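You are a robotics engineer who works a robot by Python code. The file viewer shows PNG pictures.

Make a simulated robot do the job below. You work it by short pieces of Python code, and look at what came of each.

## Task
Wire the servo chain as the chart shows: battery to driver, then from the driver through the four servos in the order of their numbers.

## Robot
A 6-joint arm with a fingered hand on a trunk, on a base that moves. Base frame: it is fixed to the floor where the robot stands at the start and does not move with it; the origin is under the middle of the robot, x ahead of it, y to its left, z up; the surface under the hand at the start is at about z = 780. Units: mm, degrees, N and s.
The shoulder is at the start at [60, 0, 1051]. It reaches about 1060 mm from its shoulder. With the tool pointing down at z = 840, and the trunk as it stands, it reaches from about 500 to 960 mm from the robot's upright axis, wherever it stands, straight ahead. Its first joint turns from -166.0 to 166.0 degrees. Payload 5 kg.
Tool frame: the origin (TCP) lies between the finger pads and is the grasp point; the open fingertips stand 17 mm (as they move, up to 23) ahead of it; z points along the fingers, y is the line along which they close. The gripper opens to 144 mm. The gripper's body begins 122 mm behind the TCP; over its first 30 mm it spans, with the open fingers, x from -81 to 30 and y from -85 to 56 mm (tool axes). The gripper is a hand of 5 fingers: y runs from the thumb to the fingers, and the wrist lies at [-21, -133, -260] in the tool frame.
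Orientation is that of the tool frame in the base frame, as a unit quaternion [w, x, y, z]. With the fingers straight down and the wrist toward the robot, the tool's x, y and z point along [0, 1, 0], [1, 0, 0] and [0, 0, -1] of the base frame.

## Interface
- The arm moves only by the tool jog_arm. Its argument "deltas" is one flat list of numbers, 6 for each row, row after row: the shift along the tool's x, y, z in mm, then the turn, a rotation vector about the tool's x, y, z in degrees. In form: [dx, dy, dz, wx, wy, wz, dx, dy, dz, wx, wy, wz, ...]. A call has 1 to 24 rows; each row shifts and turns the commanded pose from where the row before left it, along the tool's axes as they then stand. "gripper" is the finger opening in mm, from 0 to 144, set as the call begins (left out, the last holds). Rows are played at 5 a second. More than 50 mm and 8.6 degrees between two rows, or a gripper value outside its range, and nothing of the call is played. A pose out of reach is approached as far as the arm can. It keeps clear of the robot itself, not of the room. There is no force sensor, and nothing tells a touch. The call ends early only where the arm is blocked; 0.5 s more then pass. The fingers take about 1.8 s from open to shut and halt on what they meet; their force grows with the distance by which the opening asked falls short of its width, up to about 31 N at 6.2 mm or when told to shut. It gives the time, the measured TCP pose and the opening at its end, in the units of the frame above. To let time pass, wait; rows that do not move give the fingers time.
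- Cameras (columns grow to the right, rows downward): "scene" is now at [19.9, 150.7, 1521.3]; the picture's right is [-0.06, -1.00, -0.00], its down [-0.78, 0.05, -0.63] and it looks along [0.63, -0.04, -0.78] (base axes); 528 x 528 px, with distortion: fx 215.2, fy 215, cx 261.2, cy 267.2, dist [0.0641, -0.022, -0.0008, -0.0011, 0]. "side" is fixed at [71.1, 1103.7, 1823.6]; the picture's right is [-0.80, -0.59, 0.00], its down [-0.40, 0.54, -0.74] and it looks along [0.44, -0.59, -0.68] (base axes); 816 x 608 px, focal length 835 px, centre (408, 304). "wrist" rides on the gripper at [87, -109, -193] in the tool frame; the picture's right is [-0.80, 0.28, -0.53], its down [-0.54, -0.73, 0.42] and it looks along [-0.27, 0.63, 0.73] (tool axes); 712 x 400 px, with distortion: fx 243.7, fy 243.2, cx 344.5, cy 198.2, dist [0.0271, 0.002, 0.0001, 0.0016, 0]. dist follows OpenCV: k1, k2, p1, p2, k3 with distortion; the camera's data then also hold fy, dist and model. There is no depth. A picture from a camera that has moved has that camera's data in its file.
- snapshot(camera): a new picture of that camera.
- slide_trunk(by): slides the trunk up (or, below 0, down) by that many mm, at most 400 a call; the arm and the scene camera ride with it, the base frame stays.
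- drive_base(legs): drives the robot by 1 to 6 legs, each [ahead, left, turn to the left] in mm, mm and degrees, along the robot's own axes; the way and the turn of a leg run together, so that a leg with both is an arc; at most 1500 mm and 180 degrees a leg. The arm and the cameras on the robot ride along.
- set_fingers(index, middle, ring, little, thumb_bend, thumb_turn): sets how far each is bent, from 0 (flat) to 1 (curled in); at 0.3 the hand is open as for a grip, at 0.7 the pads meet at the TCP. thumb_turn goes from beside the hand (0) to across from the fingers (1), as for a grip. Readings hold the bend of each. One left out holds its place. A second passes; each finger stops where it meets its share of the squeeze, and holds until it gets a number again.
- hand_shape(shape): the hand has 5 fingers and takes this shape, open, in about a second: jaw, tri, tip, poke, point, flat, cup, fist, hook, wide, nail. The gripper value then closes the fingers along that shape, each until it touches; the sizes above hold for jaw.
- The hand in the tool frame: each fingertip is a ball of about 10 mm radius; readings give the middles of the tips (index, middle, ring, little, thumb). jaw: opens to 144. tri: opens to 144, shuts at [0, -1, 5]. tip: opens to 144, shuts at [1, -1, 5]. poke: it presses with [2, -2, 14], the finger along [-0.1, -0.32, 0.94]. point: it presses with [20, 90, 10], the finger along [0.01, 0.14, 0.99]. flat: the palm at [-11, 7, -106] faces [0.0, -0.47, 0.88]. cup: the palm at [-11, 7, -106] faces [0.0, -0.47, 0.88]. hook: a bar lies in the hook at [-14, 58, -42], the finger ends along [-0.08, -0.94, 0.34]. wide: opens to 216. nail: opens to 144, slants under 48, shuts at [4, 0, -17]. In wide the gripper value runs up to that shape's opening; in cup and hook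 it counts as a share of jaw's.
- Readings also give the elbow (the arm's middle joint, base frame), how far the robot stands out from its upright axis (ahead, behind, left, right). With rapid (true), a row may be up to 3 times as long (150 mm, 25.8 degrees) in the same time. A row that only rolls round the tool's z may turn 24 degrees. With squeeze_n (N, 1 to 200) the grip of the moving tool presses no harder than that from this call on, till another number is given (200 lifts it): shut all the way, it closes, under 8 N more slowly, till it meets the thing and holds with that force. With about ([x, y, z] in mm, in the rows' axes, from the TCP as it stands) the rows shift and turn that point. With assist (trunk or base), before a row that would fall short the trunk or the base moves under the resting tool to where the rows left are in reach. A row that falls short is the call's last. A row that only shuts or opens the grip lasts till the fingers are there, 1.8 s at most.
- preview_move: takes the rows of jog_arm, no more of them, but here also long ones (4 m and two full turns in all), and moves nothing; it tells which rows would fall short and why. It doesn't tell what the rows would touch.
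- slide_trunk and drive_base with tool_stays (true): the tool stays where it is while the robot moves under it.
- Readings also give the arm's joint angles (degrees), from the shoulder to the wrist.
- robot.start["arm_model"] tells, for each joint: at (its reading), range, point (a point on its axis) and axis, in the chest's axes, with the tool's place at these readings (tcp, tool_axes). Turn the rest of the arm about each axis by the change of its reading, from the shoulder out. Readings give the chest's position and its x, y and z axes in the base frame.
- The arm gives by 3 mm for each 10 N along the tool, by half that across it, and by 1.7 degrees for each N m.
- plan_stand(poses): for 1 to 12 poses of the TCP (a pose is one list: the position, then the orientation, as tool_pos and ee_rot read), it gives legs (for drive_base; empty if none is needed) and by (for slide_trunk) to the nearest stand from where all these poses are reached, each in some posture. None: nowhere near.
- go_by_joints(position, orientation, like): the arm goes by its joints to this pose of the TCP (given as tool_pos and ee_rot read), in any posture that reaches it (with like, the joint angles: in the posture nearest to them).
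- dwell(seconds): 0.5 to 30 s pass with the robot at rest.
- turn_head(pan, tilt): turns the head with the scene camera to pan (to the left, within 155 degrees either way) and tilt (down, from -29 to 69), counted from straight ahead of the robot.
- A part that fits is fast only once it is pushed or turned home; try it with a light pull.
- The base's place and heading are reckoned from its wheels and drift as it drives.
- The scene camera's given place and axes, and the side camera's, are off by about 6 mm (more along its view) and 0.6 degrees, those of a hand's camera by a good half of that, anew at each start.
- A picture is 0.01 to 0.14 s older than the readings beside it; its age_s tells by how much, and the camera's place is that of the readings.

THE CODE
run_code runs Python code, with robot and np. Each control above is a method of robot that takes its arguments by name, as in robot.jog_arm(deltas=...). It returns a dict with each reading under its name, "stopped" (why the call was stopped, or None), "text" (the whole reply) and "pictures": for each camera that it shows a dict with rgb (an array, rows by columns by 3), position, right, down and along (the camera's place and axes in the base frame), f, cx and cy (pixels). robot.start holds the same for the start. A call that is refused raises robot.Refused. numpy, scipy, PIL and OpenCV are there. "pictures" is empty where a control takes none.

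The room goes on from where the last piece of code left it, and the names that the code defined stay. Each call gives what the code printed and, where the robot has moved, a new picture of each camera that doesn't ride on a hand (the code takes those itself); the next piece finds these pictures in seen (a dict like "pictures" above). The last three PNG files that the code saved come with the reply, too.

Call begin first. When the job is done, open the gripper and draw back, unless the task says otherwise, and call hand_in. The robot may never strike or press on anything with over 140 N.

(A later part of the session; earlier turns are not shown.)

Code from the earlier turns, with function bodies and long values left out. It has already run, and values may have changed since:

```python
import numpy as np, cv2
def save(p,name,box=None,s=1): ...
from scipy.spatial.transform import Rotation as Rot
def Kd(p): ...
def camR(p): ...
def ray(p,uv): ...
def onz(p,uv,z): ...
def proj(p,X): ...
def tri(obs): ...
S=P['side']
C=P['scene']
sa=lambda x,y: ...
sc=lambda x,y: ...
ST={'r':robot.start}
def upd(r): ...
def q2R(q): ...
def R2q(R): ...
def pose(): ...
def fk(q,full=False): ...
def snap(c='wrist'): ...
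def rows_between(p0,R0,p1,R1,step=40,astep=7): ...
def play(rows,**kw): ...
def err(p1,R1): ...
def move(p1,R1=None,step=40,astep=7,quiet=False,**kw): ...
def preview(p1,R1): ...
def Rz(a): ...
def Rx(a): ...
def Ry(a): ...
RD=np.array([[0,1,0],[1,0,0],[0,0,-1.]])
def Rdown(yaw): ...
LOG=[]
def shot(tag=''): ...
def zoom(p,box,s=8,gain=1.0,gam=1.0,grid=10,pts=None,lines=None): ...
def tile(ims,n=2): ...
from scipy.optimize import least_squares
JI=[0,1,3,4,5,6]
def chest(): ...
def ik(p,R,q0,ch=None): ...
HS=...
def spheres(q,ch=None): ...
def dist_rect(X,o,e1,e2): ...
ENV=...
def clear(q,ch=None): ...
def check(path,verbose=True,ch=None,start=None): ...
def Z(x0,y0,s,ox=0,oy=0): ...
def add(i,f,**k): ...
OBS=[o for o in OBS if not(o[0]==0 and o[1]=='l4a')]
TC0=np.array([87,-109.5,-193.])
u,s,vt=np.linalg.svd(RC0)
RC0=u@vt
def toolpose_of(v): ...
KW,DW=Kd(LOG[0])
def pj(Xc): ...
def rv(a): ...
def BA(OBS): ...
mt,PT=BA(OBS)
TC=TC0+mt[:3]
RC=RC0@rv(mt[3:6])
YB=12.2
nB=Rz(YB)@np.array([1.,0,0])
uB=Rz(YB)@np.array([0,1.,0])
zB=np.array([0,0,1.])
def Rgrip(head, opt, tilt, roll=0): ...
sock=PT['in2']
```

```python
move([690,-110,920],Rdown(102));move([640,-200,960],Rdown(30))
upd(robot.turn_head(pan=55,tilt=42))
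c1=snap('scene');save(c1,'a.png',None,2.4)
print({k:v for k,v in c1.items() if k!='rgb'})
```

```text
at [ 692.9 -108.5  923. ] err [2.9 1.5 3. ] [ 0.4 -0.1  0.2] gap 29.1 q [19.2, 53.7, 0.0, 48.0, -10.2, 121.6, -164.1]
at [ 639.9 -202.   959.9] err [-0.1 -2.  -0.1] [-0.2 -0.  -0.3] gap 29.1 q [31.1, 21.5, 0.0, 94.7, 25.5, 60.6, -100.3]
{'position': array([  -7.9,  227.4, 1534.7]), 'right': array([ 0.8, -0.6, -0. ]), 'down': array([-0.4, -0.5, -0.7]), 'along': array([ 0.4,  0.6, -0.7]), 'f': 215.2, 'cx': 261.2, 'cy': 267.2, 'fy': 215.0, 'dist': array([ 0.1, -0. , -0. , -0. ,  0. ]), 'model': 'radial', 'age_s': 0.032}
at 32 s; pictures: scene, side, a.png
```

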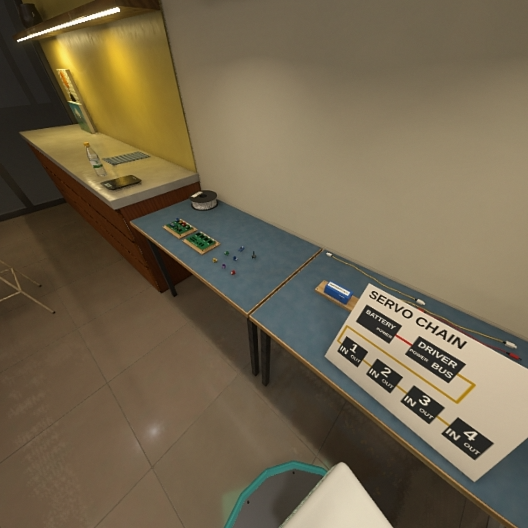

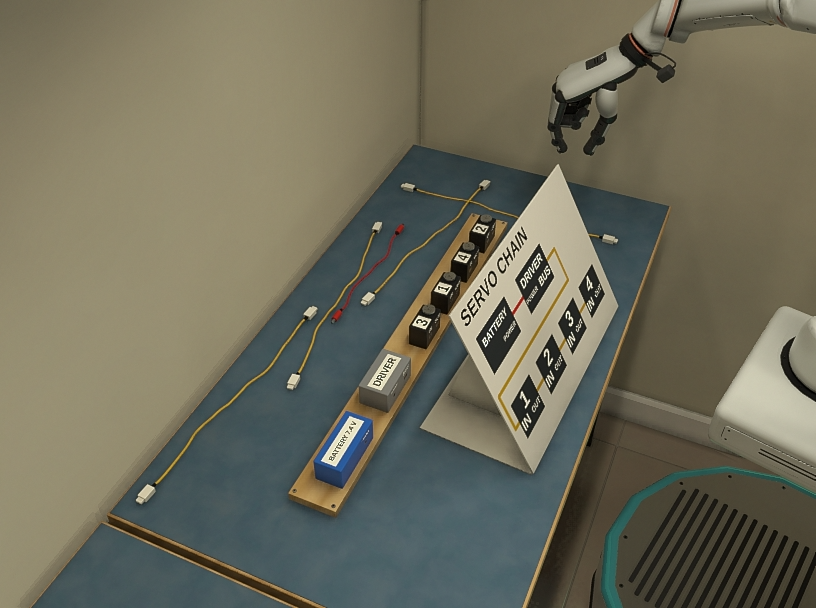

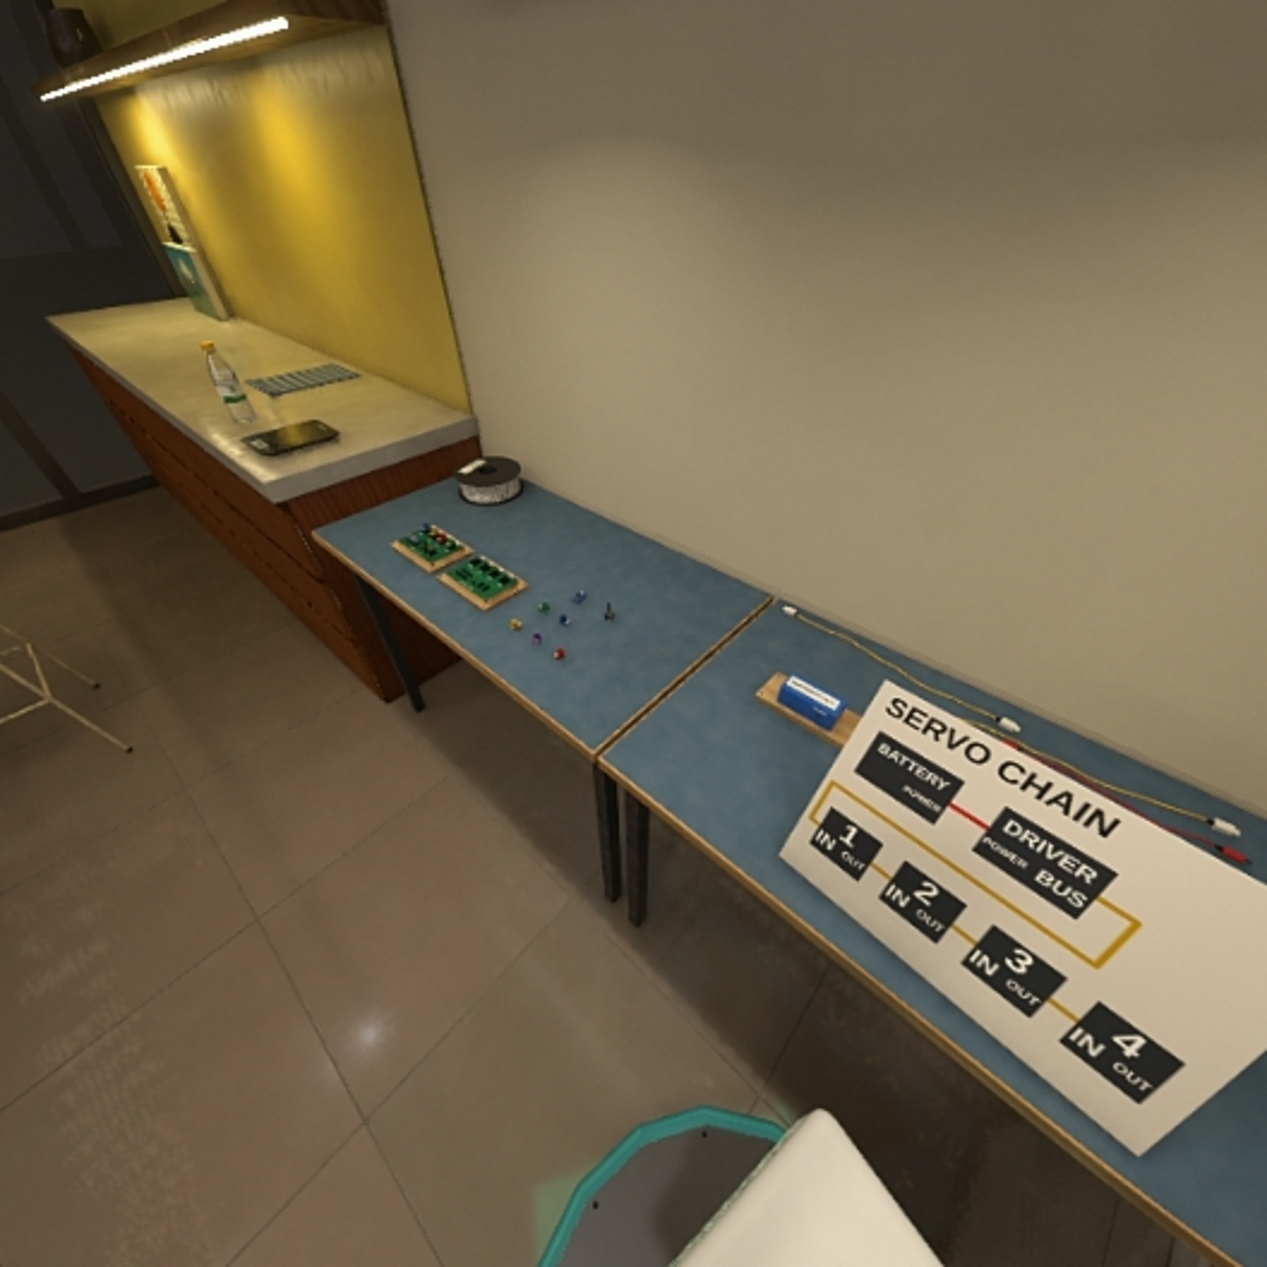

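```python
BO=np.array([704.2,-12.3,779.]);BY=12.2   # board frame: origin on the table under socket 2-IN; x=n (to the wall), y=u (left)
def toB(X): return (np.array(X,float)-BO)@Rz(BY)
def frB(X): return BO+np.array(X,float)@Rz(BY).T
for n,uv in dict(red=(559,657),pur=(537,641),dark=(608,616),gapF=(598,757),gapB=(775,598),chBL=(779,855),chBR=(1139,1156)).items(): print(n,toB(onz(c1,np.array(uv)/2.4,780)))
for k in('chartB','chartBL','chartF','ribR','ribL'):print(k,toB(PT[k]))
print('TL',toB([518.5,408.1,1048.7]),'TR',toB([577.8,-5,1050.2]))
print('box corner', [toB(tri([(c1,(822/2.4,1110/2.4)),(C,(247,365))])[0])], 'robot',toB([0,0,0]))
print('legs',toB(onz(c1,(638/2.4,922/2.4),0)),toB(onz(c1,(613/2.4,900/2.4),0)),toB(onz(C,(328,341),0)))
print(tri([(seen['side'],(712,437)),(c1,(822/2.4,1110/2.4))]),tri([(seen['side'],(780,308)),(C,(350,361))]))
```

```text
red [-164.8 1025.     1. ]
pur [-163.5 1097.9    1. ]
dark [   3.  1044.6    1. ]
gapF [-286.9  785.7    1. ]
gapB [322.3 797.9   1. ]
chBL [-226.   466.4    1. ]
chBR [-252.5   39.5    1. ]
chartB [-79.   30.7   2.5]
chartBL [-56.6 433.1   8.3]
chartF [-271.6   45.7   -0.7]
ribR [-84.  118.4  -0.3]
ribL [-70.5 363.4   4.1]
TL [-92.7 450.1 269.7] TR [-122.    33.8  271.2]
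box corner [array([-443.3,  295.3,   22.9])] robot [-685.7  160.8 -779. ]
legs [-220.4  737.7 -779. ] [-226.   827.5 -779. ] [-227.  -300.4 -779. ]
(array([186.9, 186.8, 821.9]), array([14., 14.])) (array([ 186.4, -118.3,  851.9]), array([4.3, 4.3]))
at 32 s; pictures: none, as the robot has not moved
```

```python
check([([600,-200,1050],Rdown(10)),([580,-120,1160],Rdown(0))])
move([600,-200,1050],Rdown(10));move([580,-120,1160],Rdown(0))
r=upd(robot.slide_trunk(by=60));print(r['text'])
r=upd(robot.drive_base(legs=[[-66,330,0],[0,0,12.2]]));print(r['text'])
upd(robot.turn_head(pan=0,tilt=50))
a=shot('after drive');save(a,'a.png',None,2)
```

```text
[ 600. -200. 1050.] q [ 30.7   5.8 102.2  17.8  55.  -72.4] ikerr 0.0 dq 8 {'chart': (170, 4), 'wallR': (124, 40), 'wallB': (339, 12)}
[ 580. -120. 1160.] q [ 20.1  -6.7 100.4  -1.2  60.8 -42.1] ikerr 0.0 dq 6 {'chart': (143, 0), 'wallR': (170, 10), 'wallB': (374, 4)}
at [ 596.9 -197.9 1049.1] err [-3.1  2.1 -0.9] [0.  0.  0.2] gap 29.1 q [30.6, 5.3, 0.0, 102.7, 18.1, 54.9, -72.7]
at [ 580.7 -122.7 1160.8] err [ 0.7 -2.7  0.8] [-0.2  0.2 -0.4] gap 29.1 q [20.1, -6.3, 0.0, 99.6, -1.8, 61.3, -41.8]
t: 35.9
tool_pos: [581.0, -122.0, 1220.4]
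ee_rot: [-0.001, 0.709, 0.705, -0.002]
finger_gap: 29.1
shape: tip
bend: [0.62, 0.93, 0.95, 0.96, 0.62, 1.0]
fingertips: [[0.0, 24.3, 4.1], [-11.2, -4.0, -66.8], [-34.8, -10.2, -78.9], [-52.7, -11.8, -87.4], [0.1, -26.1, 4.2]]
joint angles: [20.1, -6.2, 0.0, 99.6, -1.7, 61.3, -41.9]
elbow: [61.0, 3.1, 1467.4]
trunk travel left (down, up): [-520.0, 70.0]
robot x, y, heading: [-0.8, 5.3, -0.1]
stands out: [643.0, 319.0, 319.0, 319.0]
chest position: [0.7, -0.3, 1110.2]
chest axes: [[1.0, 0.0, -0.0006], [0.0, 1.0, -0.0001], [0.0006, 0.0001, 1.0]]
head pan, tilt: [55.0, 42.0]
t: 38.8
tool_pos: [527.1, 327.7, 1220.9]
ee_rot: [0.001, 0.634, 0.773, -0.003]
finger_gap: 29.1
shape: tip
bend: [0.62, 0.93, 0.95, 0.96, 0.62, 1.0]
fingertips: [[0.0, 24.3, 4.1], [-11.2, -4.0, -66.8], [-34.8, -10.2, -78.9], [-52.7, -11.8, -87.4], [0.1, -26.1, 4.2]]
joint angles: [20.0, -6.2, 0.0, 99.6, -2.1, 61.3, -41.7]
elbow: [-1.7, 341.7, 1464.8]
trunk travel left (down, up): [-521.0, 69.0]
robot x, y, heading: [-63.4, 331.2, 11.4]
stands out: [643.0, 319.0, 319.0, 319.0]
chest position: [-64.5, 331.2, 1111.7]
chest axes: [[0.9797, 0.2003, -0.0006], [-0.2003, 0.9797, -0.0003], [0.0005, 0.0004, 1.0]]
head pan, tilt: [55.0, 42.0]
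at 40 s; pictures: scene, side, a.png
```

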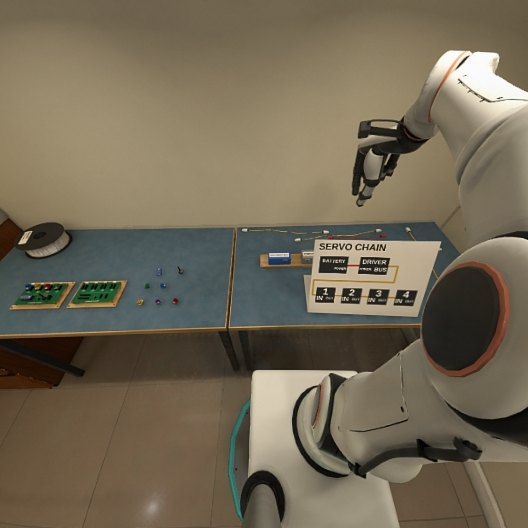

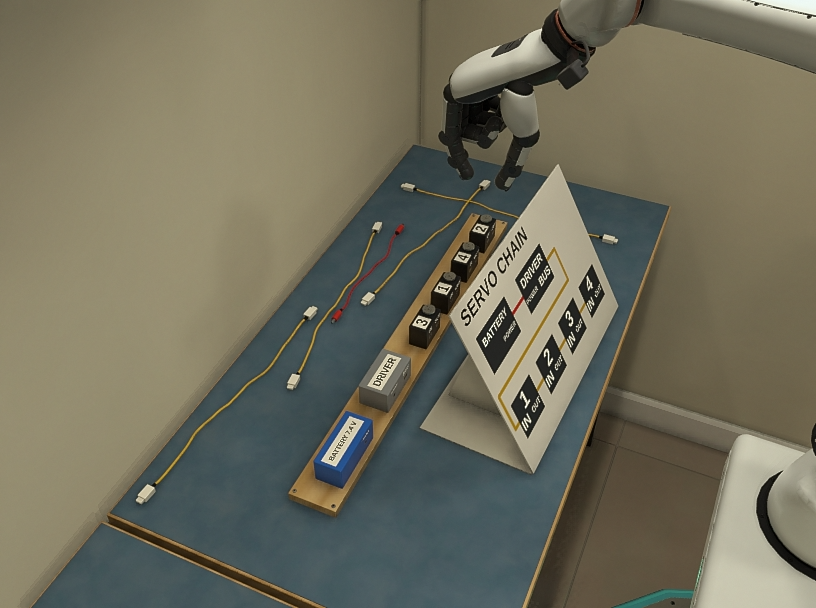

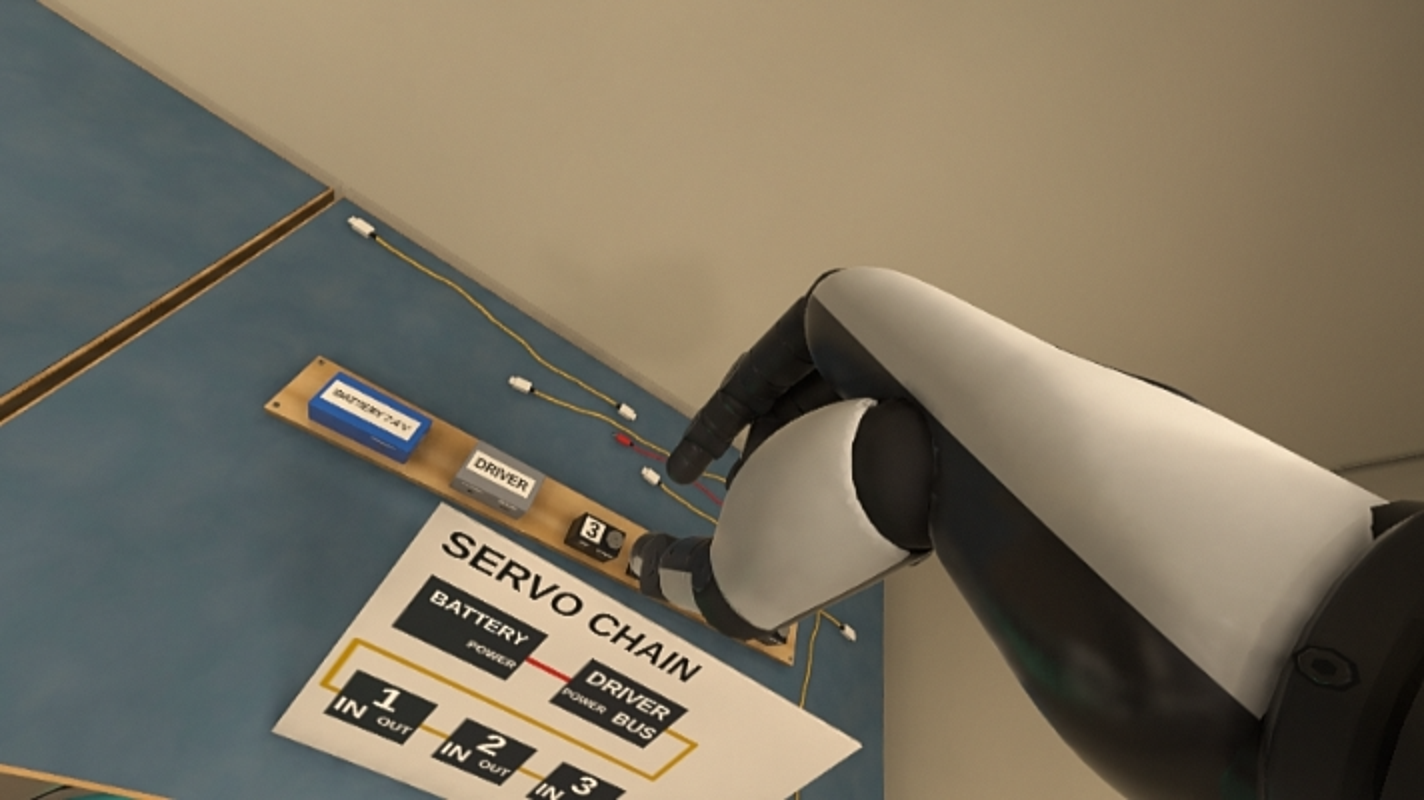

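```python
def cam(v):
    p,R=toolpose_of(v);Rc=R@RC;o=dict(v);o['position']=p+R@TC;o['right'],o['down'],o['along']=Rc.T;return o
def settle():
    upd(robot.dwell(seconds=0.5))
move(frB([-60,60,400]),Rdown(25));settle();b=shot('chart')
move(frB([-20,450,380]),Rdown(0));settle();c=shot('chart')
save(b,'b.png',None,2);save(c,'c.png',None,2);print(a['id'],b['id'],c['id'])
```

```text
at [ 633.7   31.  1178.9] err [ 0.8 -2.7 -0.1] [ 0.5  0.1 -0.1] gap 29.1 q [47.8, 38.0, 0.0, 47.3, 5.4, 92.5, -91.1]
at [ 587.7  428.8 1160.3] err [-1.9  5.5  1.3] [-0.6 -0.2 -0.2] gap 29.1 q [3.1, 2.4, 0.0, 98.9, -21.1, 49.0, -0.3]
6 7 8
at 46 s; pictures: scene, side, b.png, c.png
```

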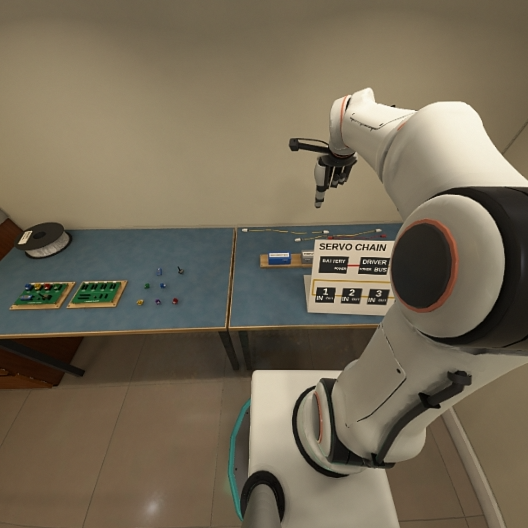

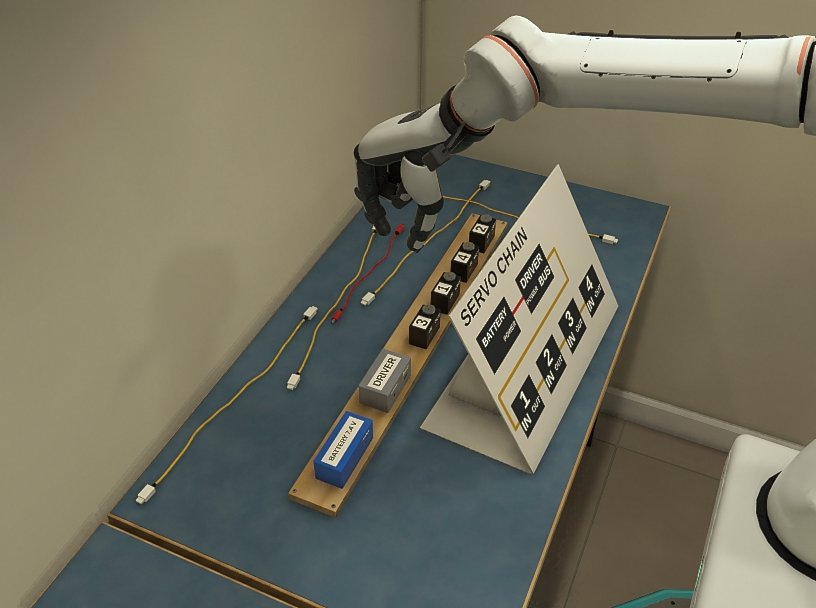

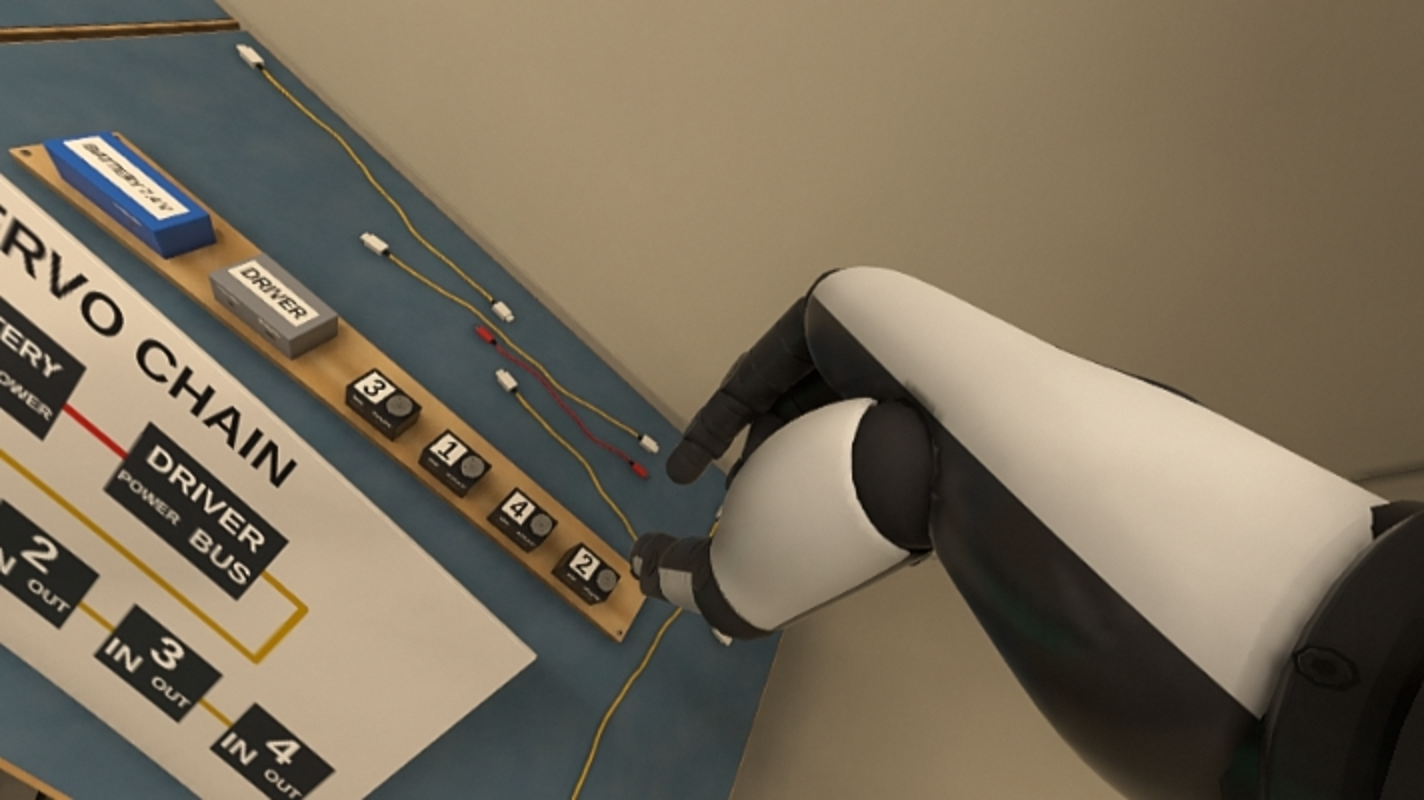

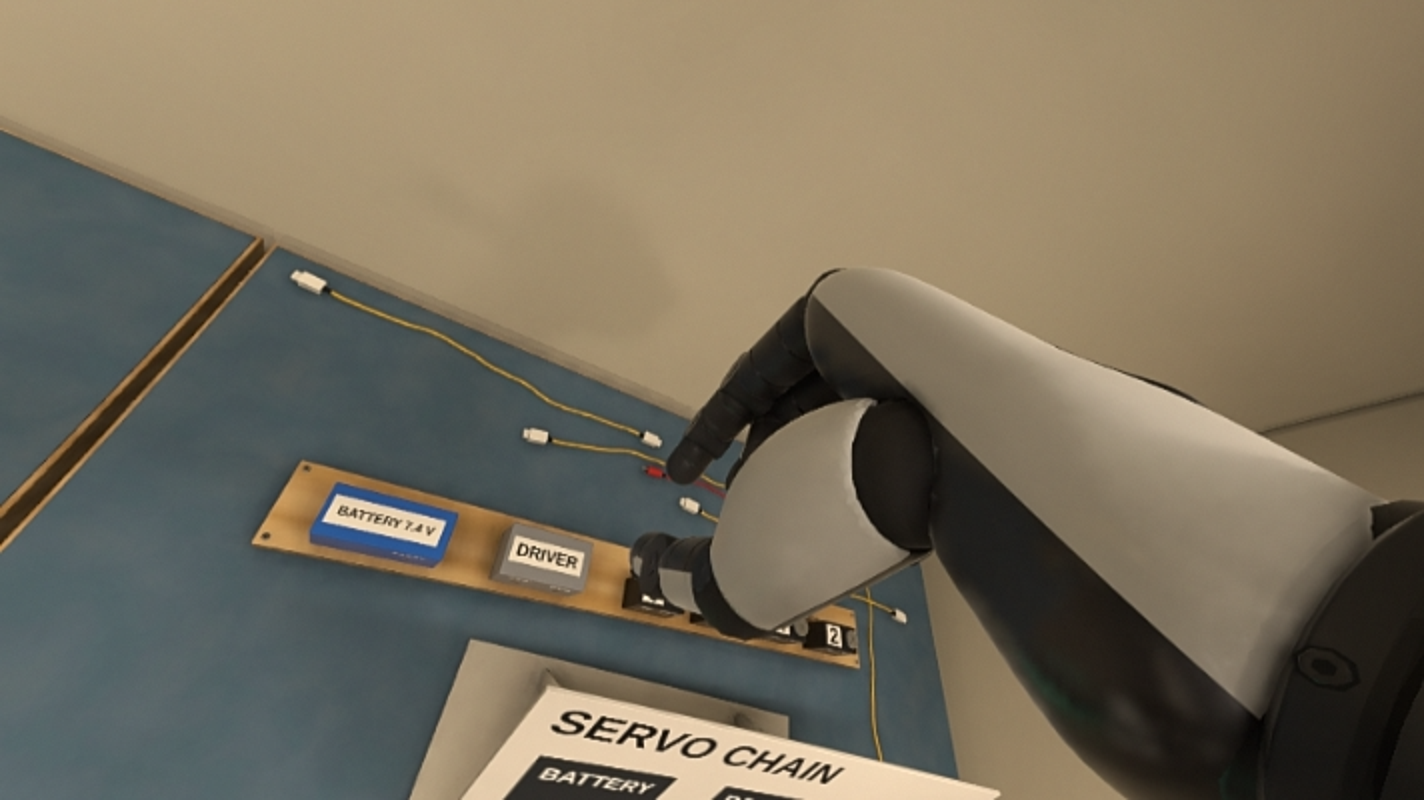

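```python
A,B_,C_=cam(a),cam(b),cam(c)
h=lambda x,y:(x/2-.25,y/2-.25)
TL,e1=tri([(A,h(441,502)),(C_,h(548,686))]);TR,e2=tri([(A,h(863,746)),(B_,h(538,657)),(C_,h(1001,792))])
BL=onz(A,h(271,731),781)
print(toB(TL),e1,toB(TR),e2,toB(BL))
for n,o in dict(scrF=[(A,h(789,659)),(B_,h(620,633))],scrLF=[(A,h(276,404)),(B_,h(25,153)),(C_,h(265,536))],scrLB=[(A,h(321,362)),(C_,h(306,467))]).items():
    X,e=tri(o);print(n,toB(X),e)
print('old scrF',toB(PT['scrF']))
print('base BL',toB(onz(C_,h(471,640),782)),'BR',toB(onz(C_,h(789,716),782)))
print('gap',toB(onz(C_,h(279,247),779)),toB(onz(C_,h(0,550),779)),toB(onz(C_,h(258,238),779)),toB(onz(C_,h(0,515),779)))
```

```text
[-95.4 457.9 263.4] [0.3 0.3] [-118.2   36.9  260.5] [0.4 0.3 0.2] [-247.1  467.3    2. ]
scrF [  5.3 -89.8   3.6] [0.5 0.5]
scrLF [ -5.6 650.5  15.9] [0.1 0.7 0.7]
scrLB [ 62.4 653.5   6.7] [0.6 0.6]
old scrF [  0.6 -91.7  16.2]
base BL [-55.5 456.9   3. ] BR [-76.5  41.3   3. ]
gap [289.4 784.3   0. ] [-44.2 783.1   0. ] [289.4 803.2   0. ] [-22.4 797.1   0. ]
at 46 s; pictures: none, as the robot has not moved
```

```python
ENV['chart']=[frB([-270,45,2]),frB([-247,467,2])-frB([-270,45,2]),frB([-118,37,263])-frB([-270,45,2])]
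Rch=Rz(BY-3.1)@Ry(30)@RD
top=frB([-106.8,250,263]);pg=top+Rch[:,2]*22
print(Rch, pg)
check([(pg-Rch[:,2]*110,Rch),(pg,Rch),(pg+uB*270,Rch),(pg+uB*540,Rch)])
upd(robot.hand_shape(shape='tri'))
move(pg-Rch[:,2]*110,Rch,gripper=50)
move(pg-Rch[:,2]*50,Rch,step=15);settle()
d=shot('chart pre');save(zoom(d,(200,120,500,380),4,lines=[proj(cam(d),np.linspace(TL,TR,30))]),'a.png')
```

```text
[[-0.2  0.9 -0.5]
 [ 1.   0.1 -0.1]
 [ 0.  -0.5 -0.9]] [ 536.1  207.7 1022.9]
[ 590.4  216.4 1118.2] q [ 24.8  31.7  61.1 -26.7  96.8 -52.1] ikerr 0.0 dq 9 {'chart': (75, 0), 'wallR': (560, 10), 'wallB': (247, 4)}
[ 536.1  207.7 1022.9] q [ 26.9  24.3  85.5 -17.8  75.2 -46.8] ikerr 0.0 dq 7 {'chart': (11, 0), 'wallR': (561, 10), 'wallB': (262, 11)}
[ 479.1  471.6 1022.9] q [ -0.8  14.   99.8 -19.6  69.5 -15.7] ikerr 0.0 dq 4 {'chart': (1, 0), 'wallR': (593, 10), 'wallB': (302, 11)}
[ 422.   735.5 1022.9] q [-28.5  24.5  85.2 -25.3  75.8  11.1] ikerr 0.0 dq 3 {'chart': (37, 9), 'wallR': (825, 20), 'wallB': (300, 11)}
at [ 594.1  213.5 1115.3] err [ 3.7 -2.9 -2.9] [ 0.2  0.3 -0.1] gap 50.2 q [25.0, 32.5, 0.0, 60.2, -26.7, 97.2, -52.4]
at [ 558.5  212.1 1067.1] err [-2.3  0.4  0.9] [-0.2 -0.2 -0.1] gap 50.2 q [25.8, 26.0, 0.0, 76.9, -21.3, 83.6, -48.2]
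at 51 s; pictures: scene, side, a.png
```

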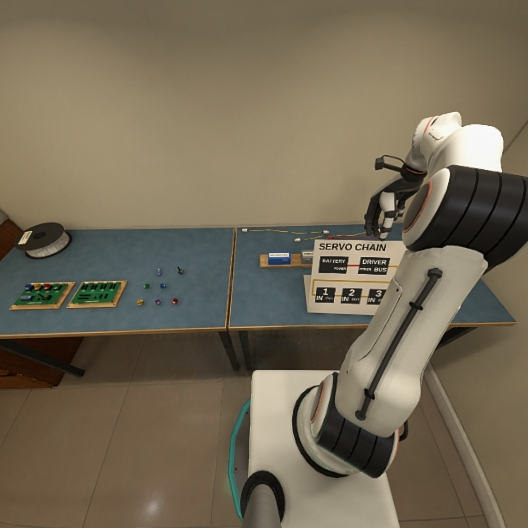

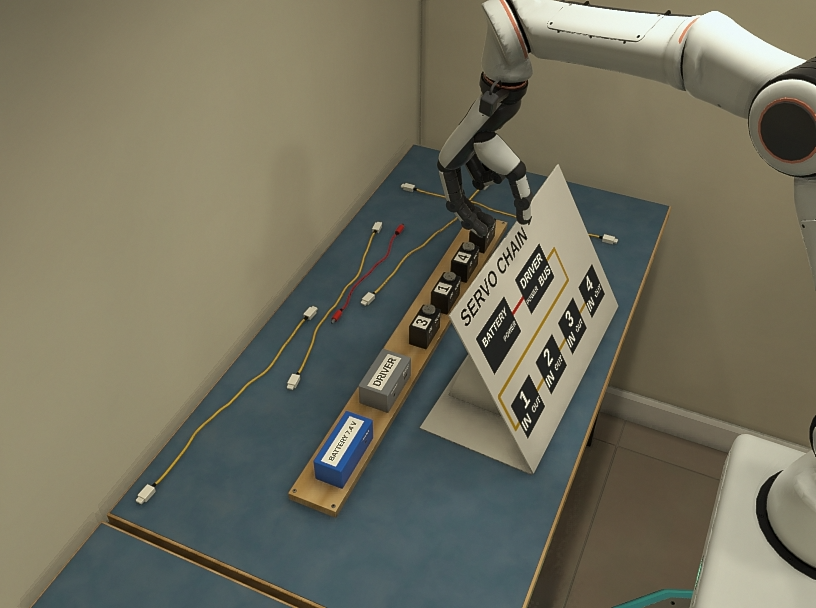

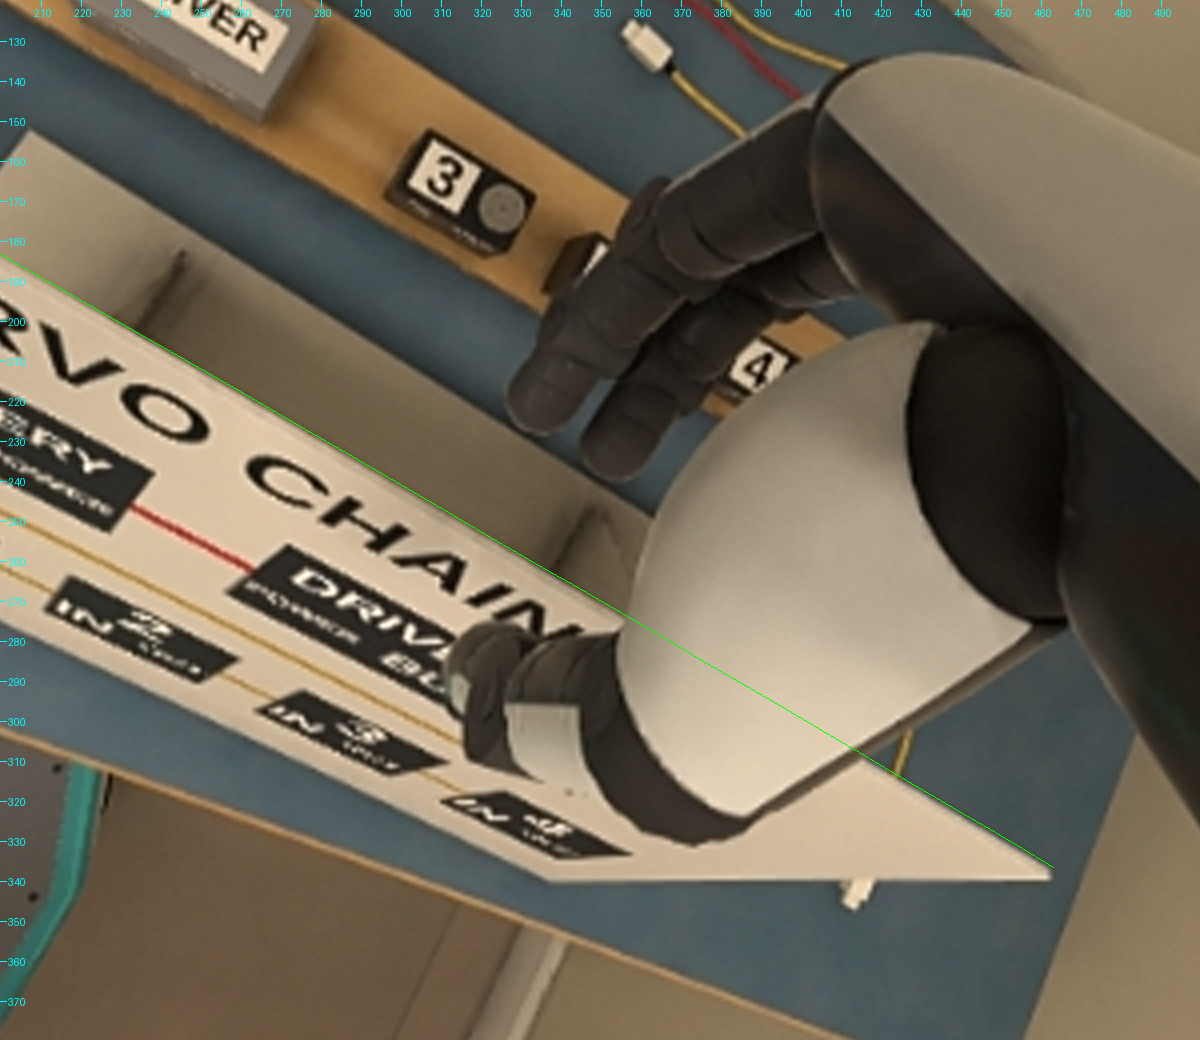

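```python
move(pg,Rch,step=12);settle();print(err(pg,Rch))
move(pg,Rch,step=12);settle();print(err(pg,Rch))
s0=snap('side')
r=upd(robot.jog_arm(deltas=[0]*6,gripper=0,squeeze_n=10));settle();print(ST['r']['finger_gap'],ST['r']['fingertips'],err(pg,Rch))
s1=snap('side')
play([[2,0,0,0,0,0]]*3);settle();print(ST['r']['finger_gap'],ST['r']['fingertips'],err(pg,Rch))
s2=snap('side')
box=(400,380,560,490)
save(tile([zoom(s,box,4,grid=20) for s in (s0,s1,s2)]+[np.clip(128+3*(zoom(s2,box,4,grid=0).astype(int)-zoom(s0,box,4,grid=0)),0,255).astype(np.uint8)]),'a.png')
```

```text
at [ 535.2  209.2 1022.5] err [-0.9  1.5 -0.4] [-0.2 -0.2 -0.1] gap 50.2 q [26.6, 23.7, 0.0, 86.2, -17.9, 74.8, -46.3]
(array([-0.8,  1.7, -0.3]), array([-0.2, -0.2, -0.1]))
at [ 535.7  207.5 1023.8] err [-0.4 -0.2  0.9] [ 0.3  0.  -0.1] gap 50.2 q [27.0, 24.1, 0.0, 85.6, -17.5, 75.4, -47.1]
(array([-0.5,  0.1,  0.8]), array([ 0.3,  0. , -0.1]))
0.0 [[12.5, 7.3, 6.0], [-11.7, 6.8, 5.1], [-34.3, -10.0, -87.2], [-50.4, -10.0, -96.0], [-0.2, -12.8, 3.5]] (array([-0.2,  0.1,  0.7]), array([ 0.4,  0.1, -0.2]))
0.0 [[13.0, 5.5, 6.4], [-11.7, 6.8, 5.1], [-35.6, -6.2, -92.8], [-52.5, -8.3, -98.9], [-0.2, -12.8, 3.5]] (array([-1.2,  6.9, -0.5]), array([ 0.4, -0. , -0.1]))
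at 58 s; pictures: scene, side, a.png
```

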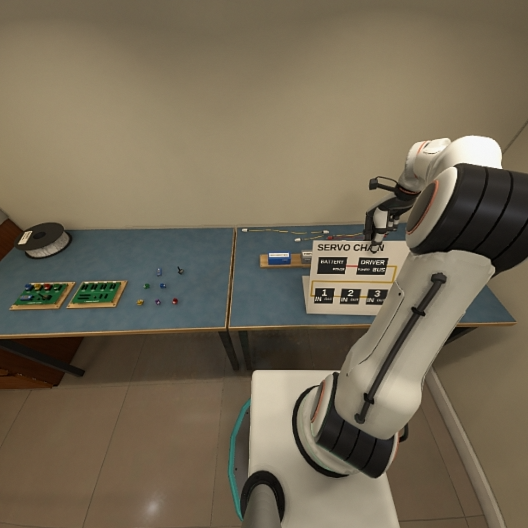

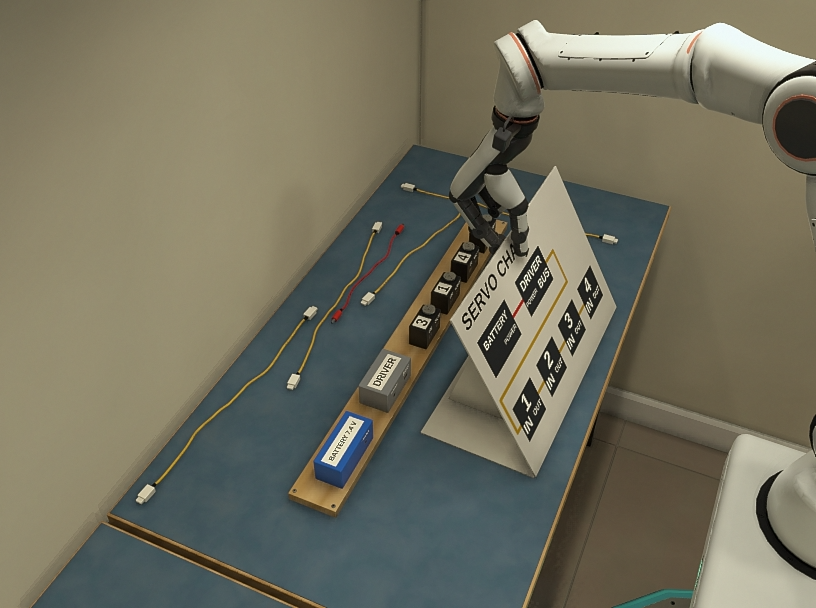

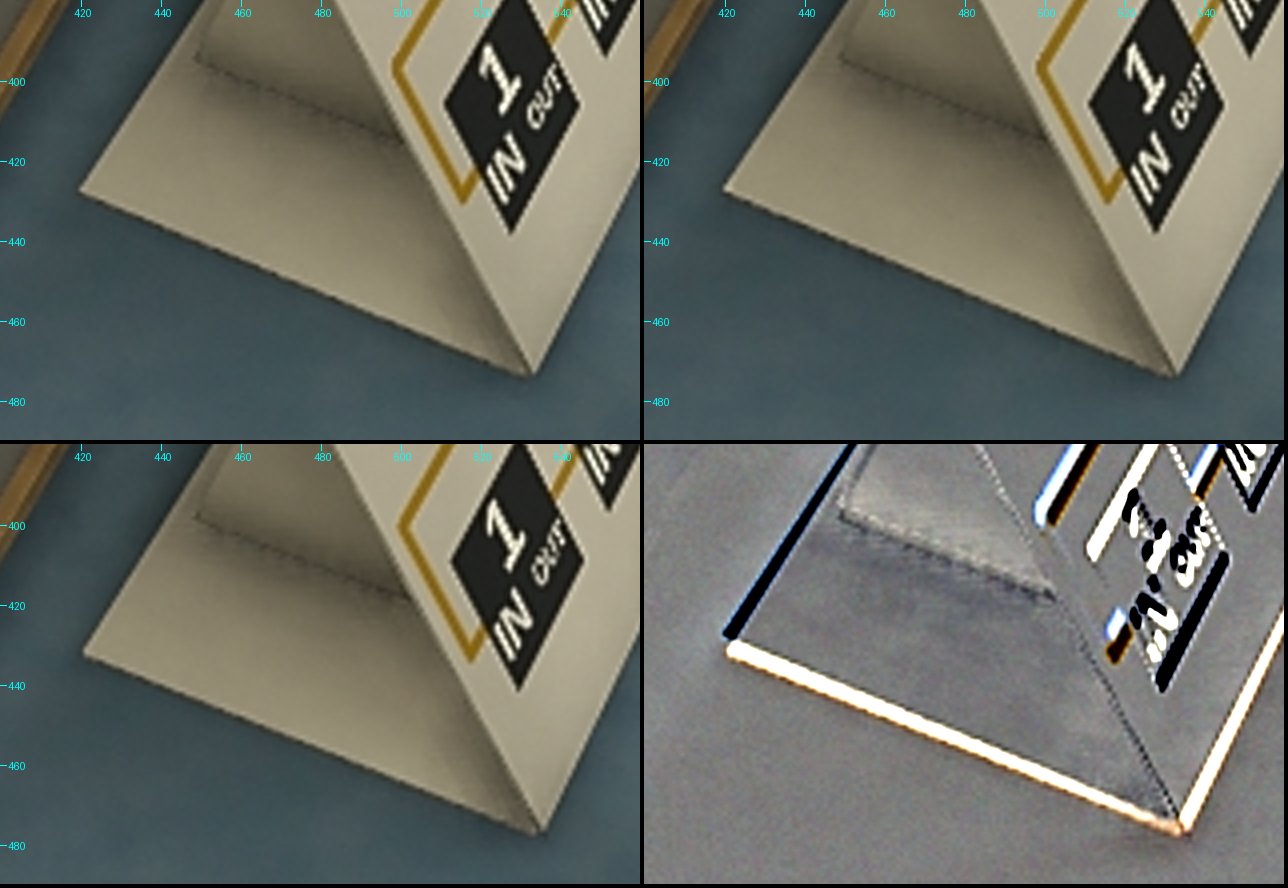

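```python
S0=S
def rel(d,step=10,**kw):
    # shift by a base-frame vector, relative to the commanded pose
    p,R=pose();d=np.array(d,float);n=int(max(1,np.ceil(np.linalg.norm(d)/step)))
    return play([list(R.T@d/n)+[0,0,0]]*n,**kw)
upd(robot.jog_arm(deltas=[0]*12,gripper=0,squeeze_n=31))
rel(uB*60-nB*3+zB*1.5,step=8);settle();print(toB(pose()[0]),ST['r']['fingertips'])
```

```text
[-122.7  316.7  245.4] [[15.1, 4.7, 5.7], [-11.4, 6.5, 5.1], [-35.2, -7.5, -93.1], [-51.6, -8.5, -100.5], [2.0, -12.2, 3.9]]
at 62 s; pictures: scene, side
```

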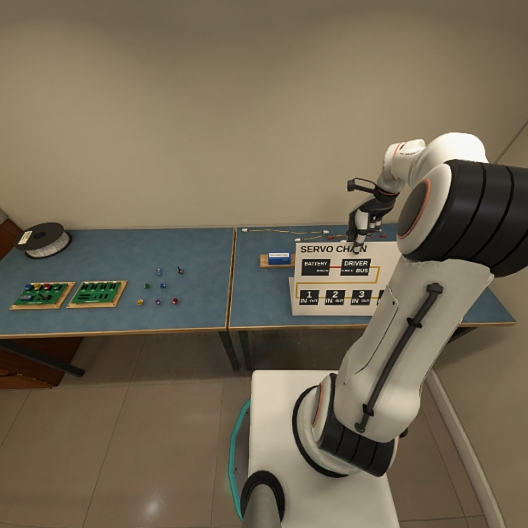

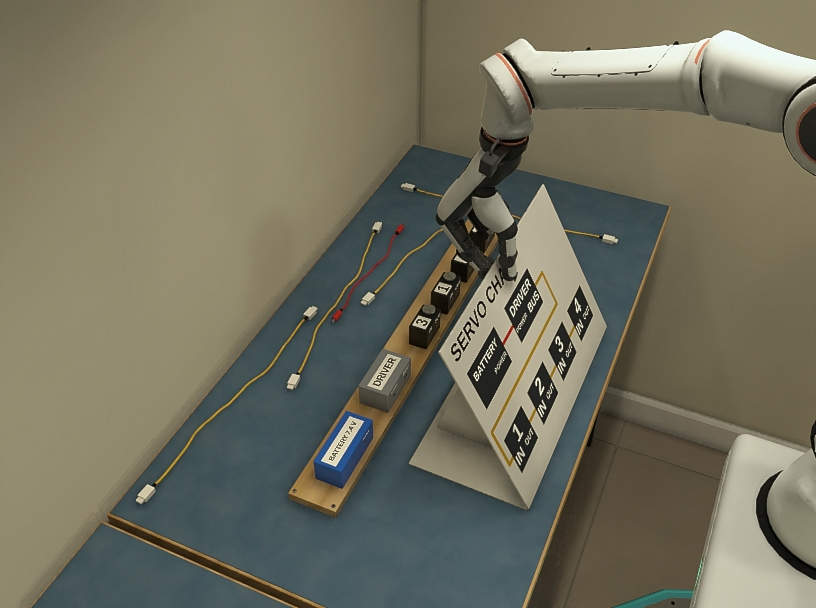

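```python
print(toB(onz(S,(410,465),781)),toB(onz(S,(528,509),781)),toB(onz(S,(607,329),781)), 'orig',toB(onz(S,(420,427),781)),toB(onz(S,(533,473),781)),toB(onz(S,(618,306),781)))
rel(uB*225,step=12);settle();print(toB(pose()[0]),ST['r']['fingertips'])
d=shot('chart slide');save(d,'a.png',None,2)
```

```text
[-68.5 520.4   2. ] [-257.1  521.1    2. ] [-267.6  105.     2. ] orig [-52.7 446.6   2. ] [-244.   457.4    2. ] [-270.8   37.1    2. ]
[-124.7  542.1  245.8] [[13.1, 6.5, 5.6], [-11.4, 6.5, 5.1], [-35.2, -7.5, -93.1], [-51.6, -8.5, -100.5], [0.1, -11.9, 3.4]]
at 66 s; pictures: scene, side, a.png
```

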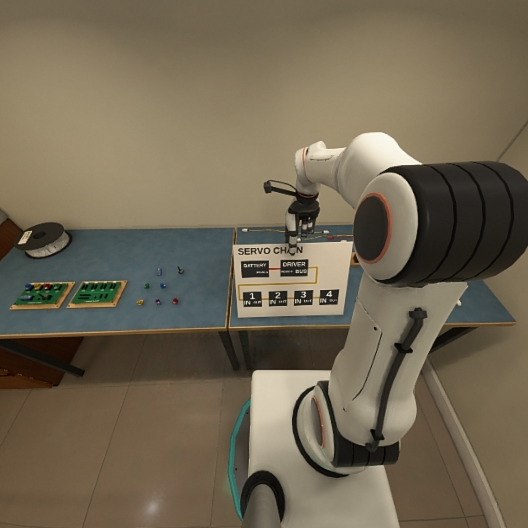

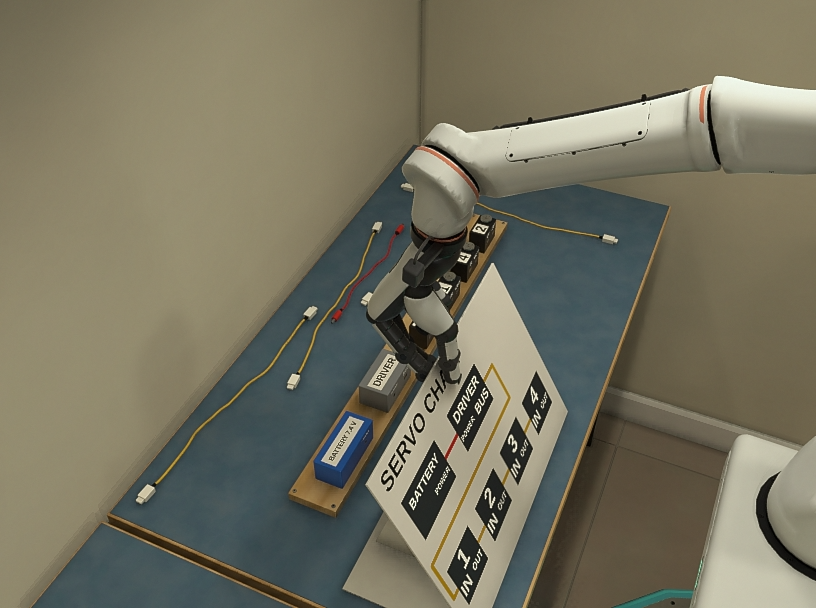

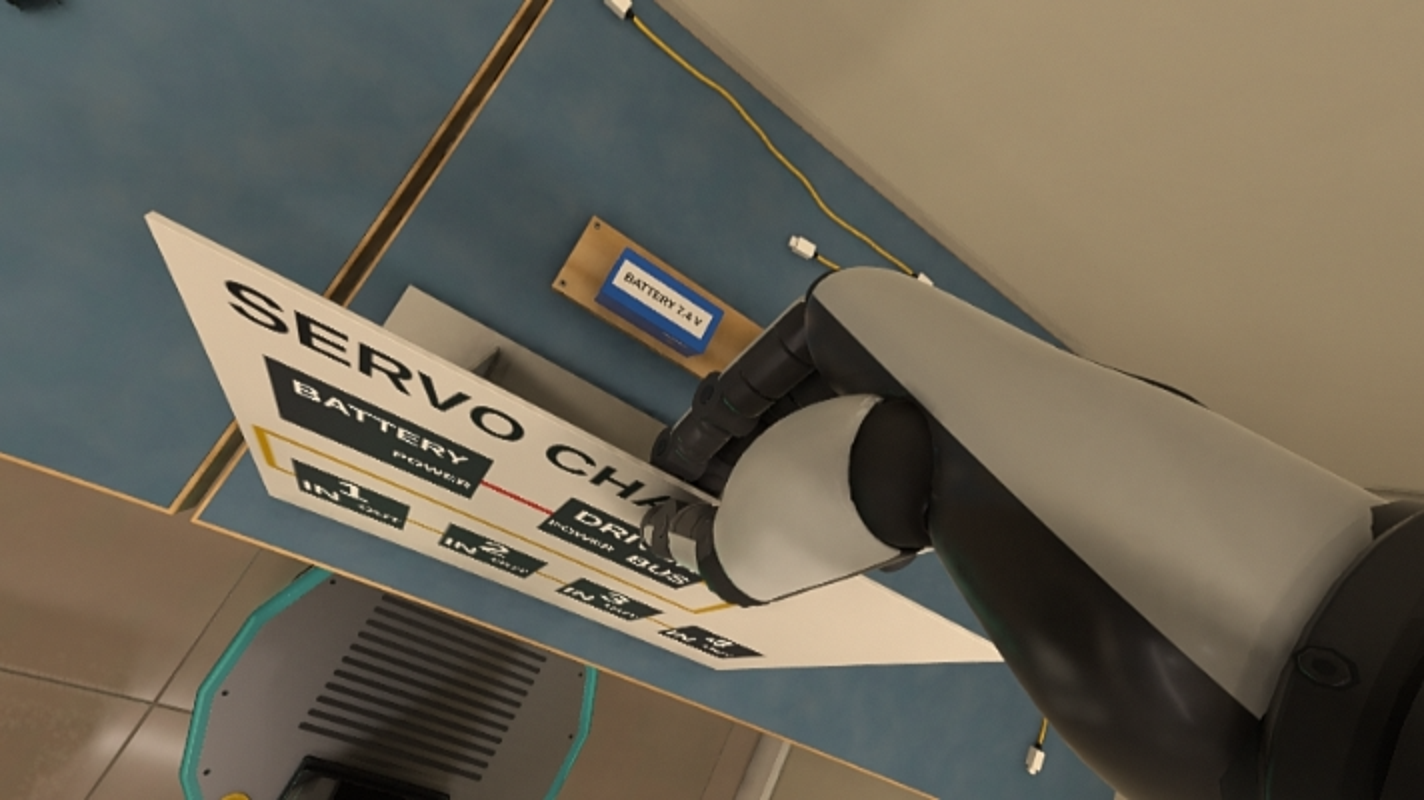

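```python
rel(uB*30+zB*1.5,step=8);rel(uB*45,step=4);settle();print(toB(pose()[0]),ST['r']['fingertips'])
d=shot('chart slide');save(d,'a.png',None,2)
```

```text
[-122.9  617.6  246.8] [[13.1, 6.5, 5.6], [-16.6, 7.0, 4.1], [-35.2, -7.5, -93.1], [-51.6, -8.5, -100.5], [-0.8, -11.7, 4.2]]
at 72 s; pictures: scene, side, a.png
```

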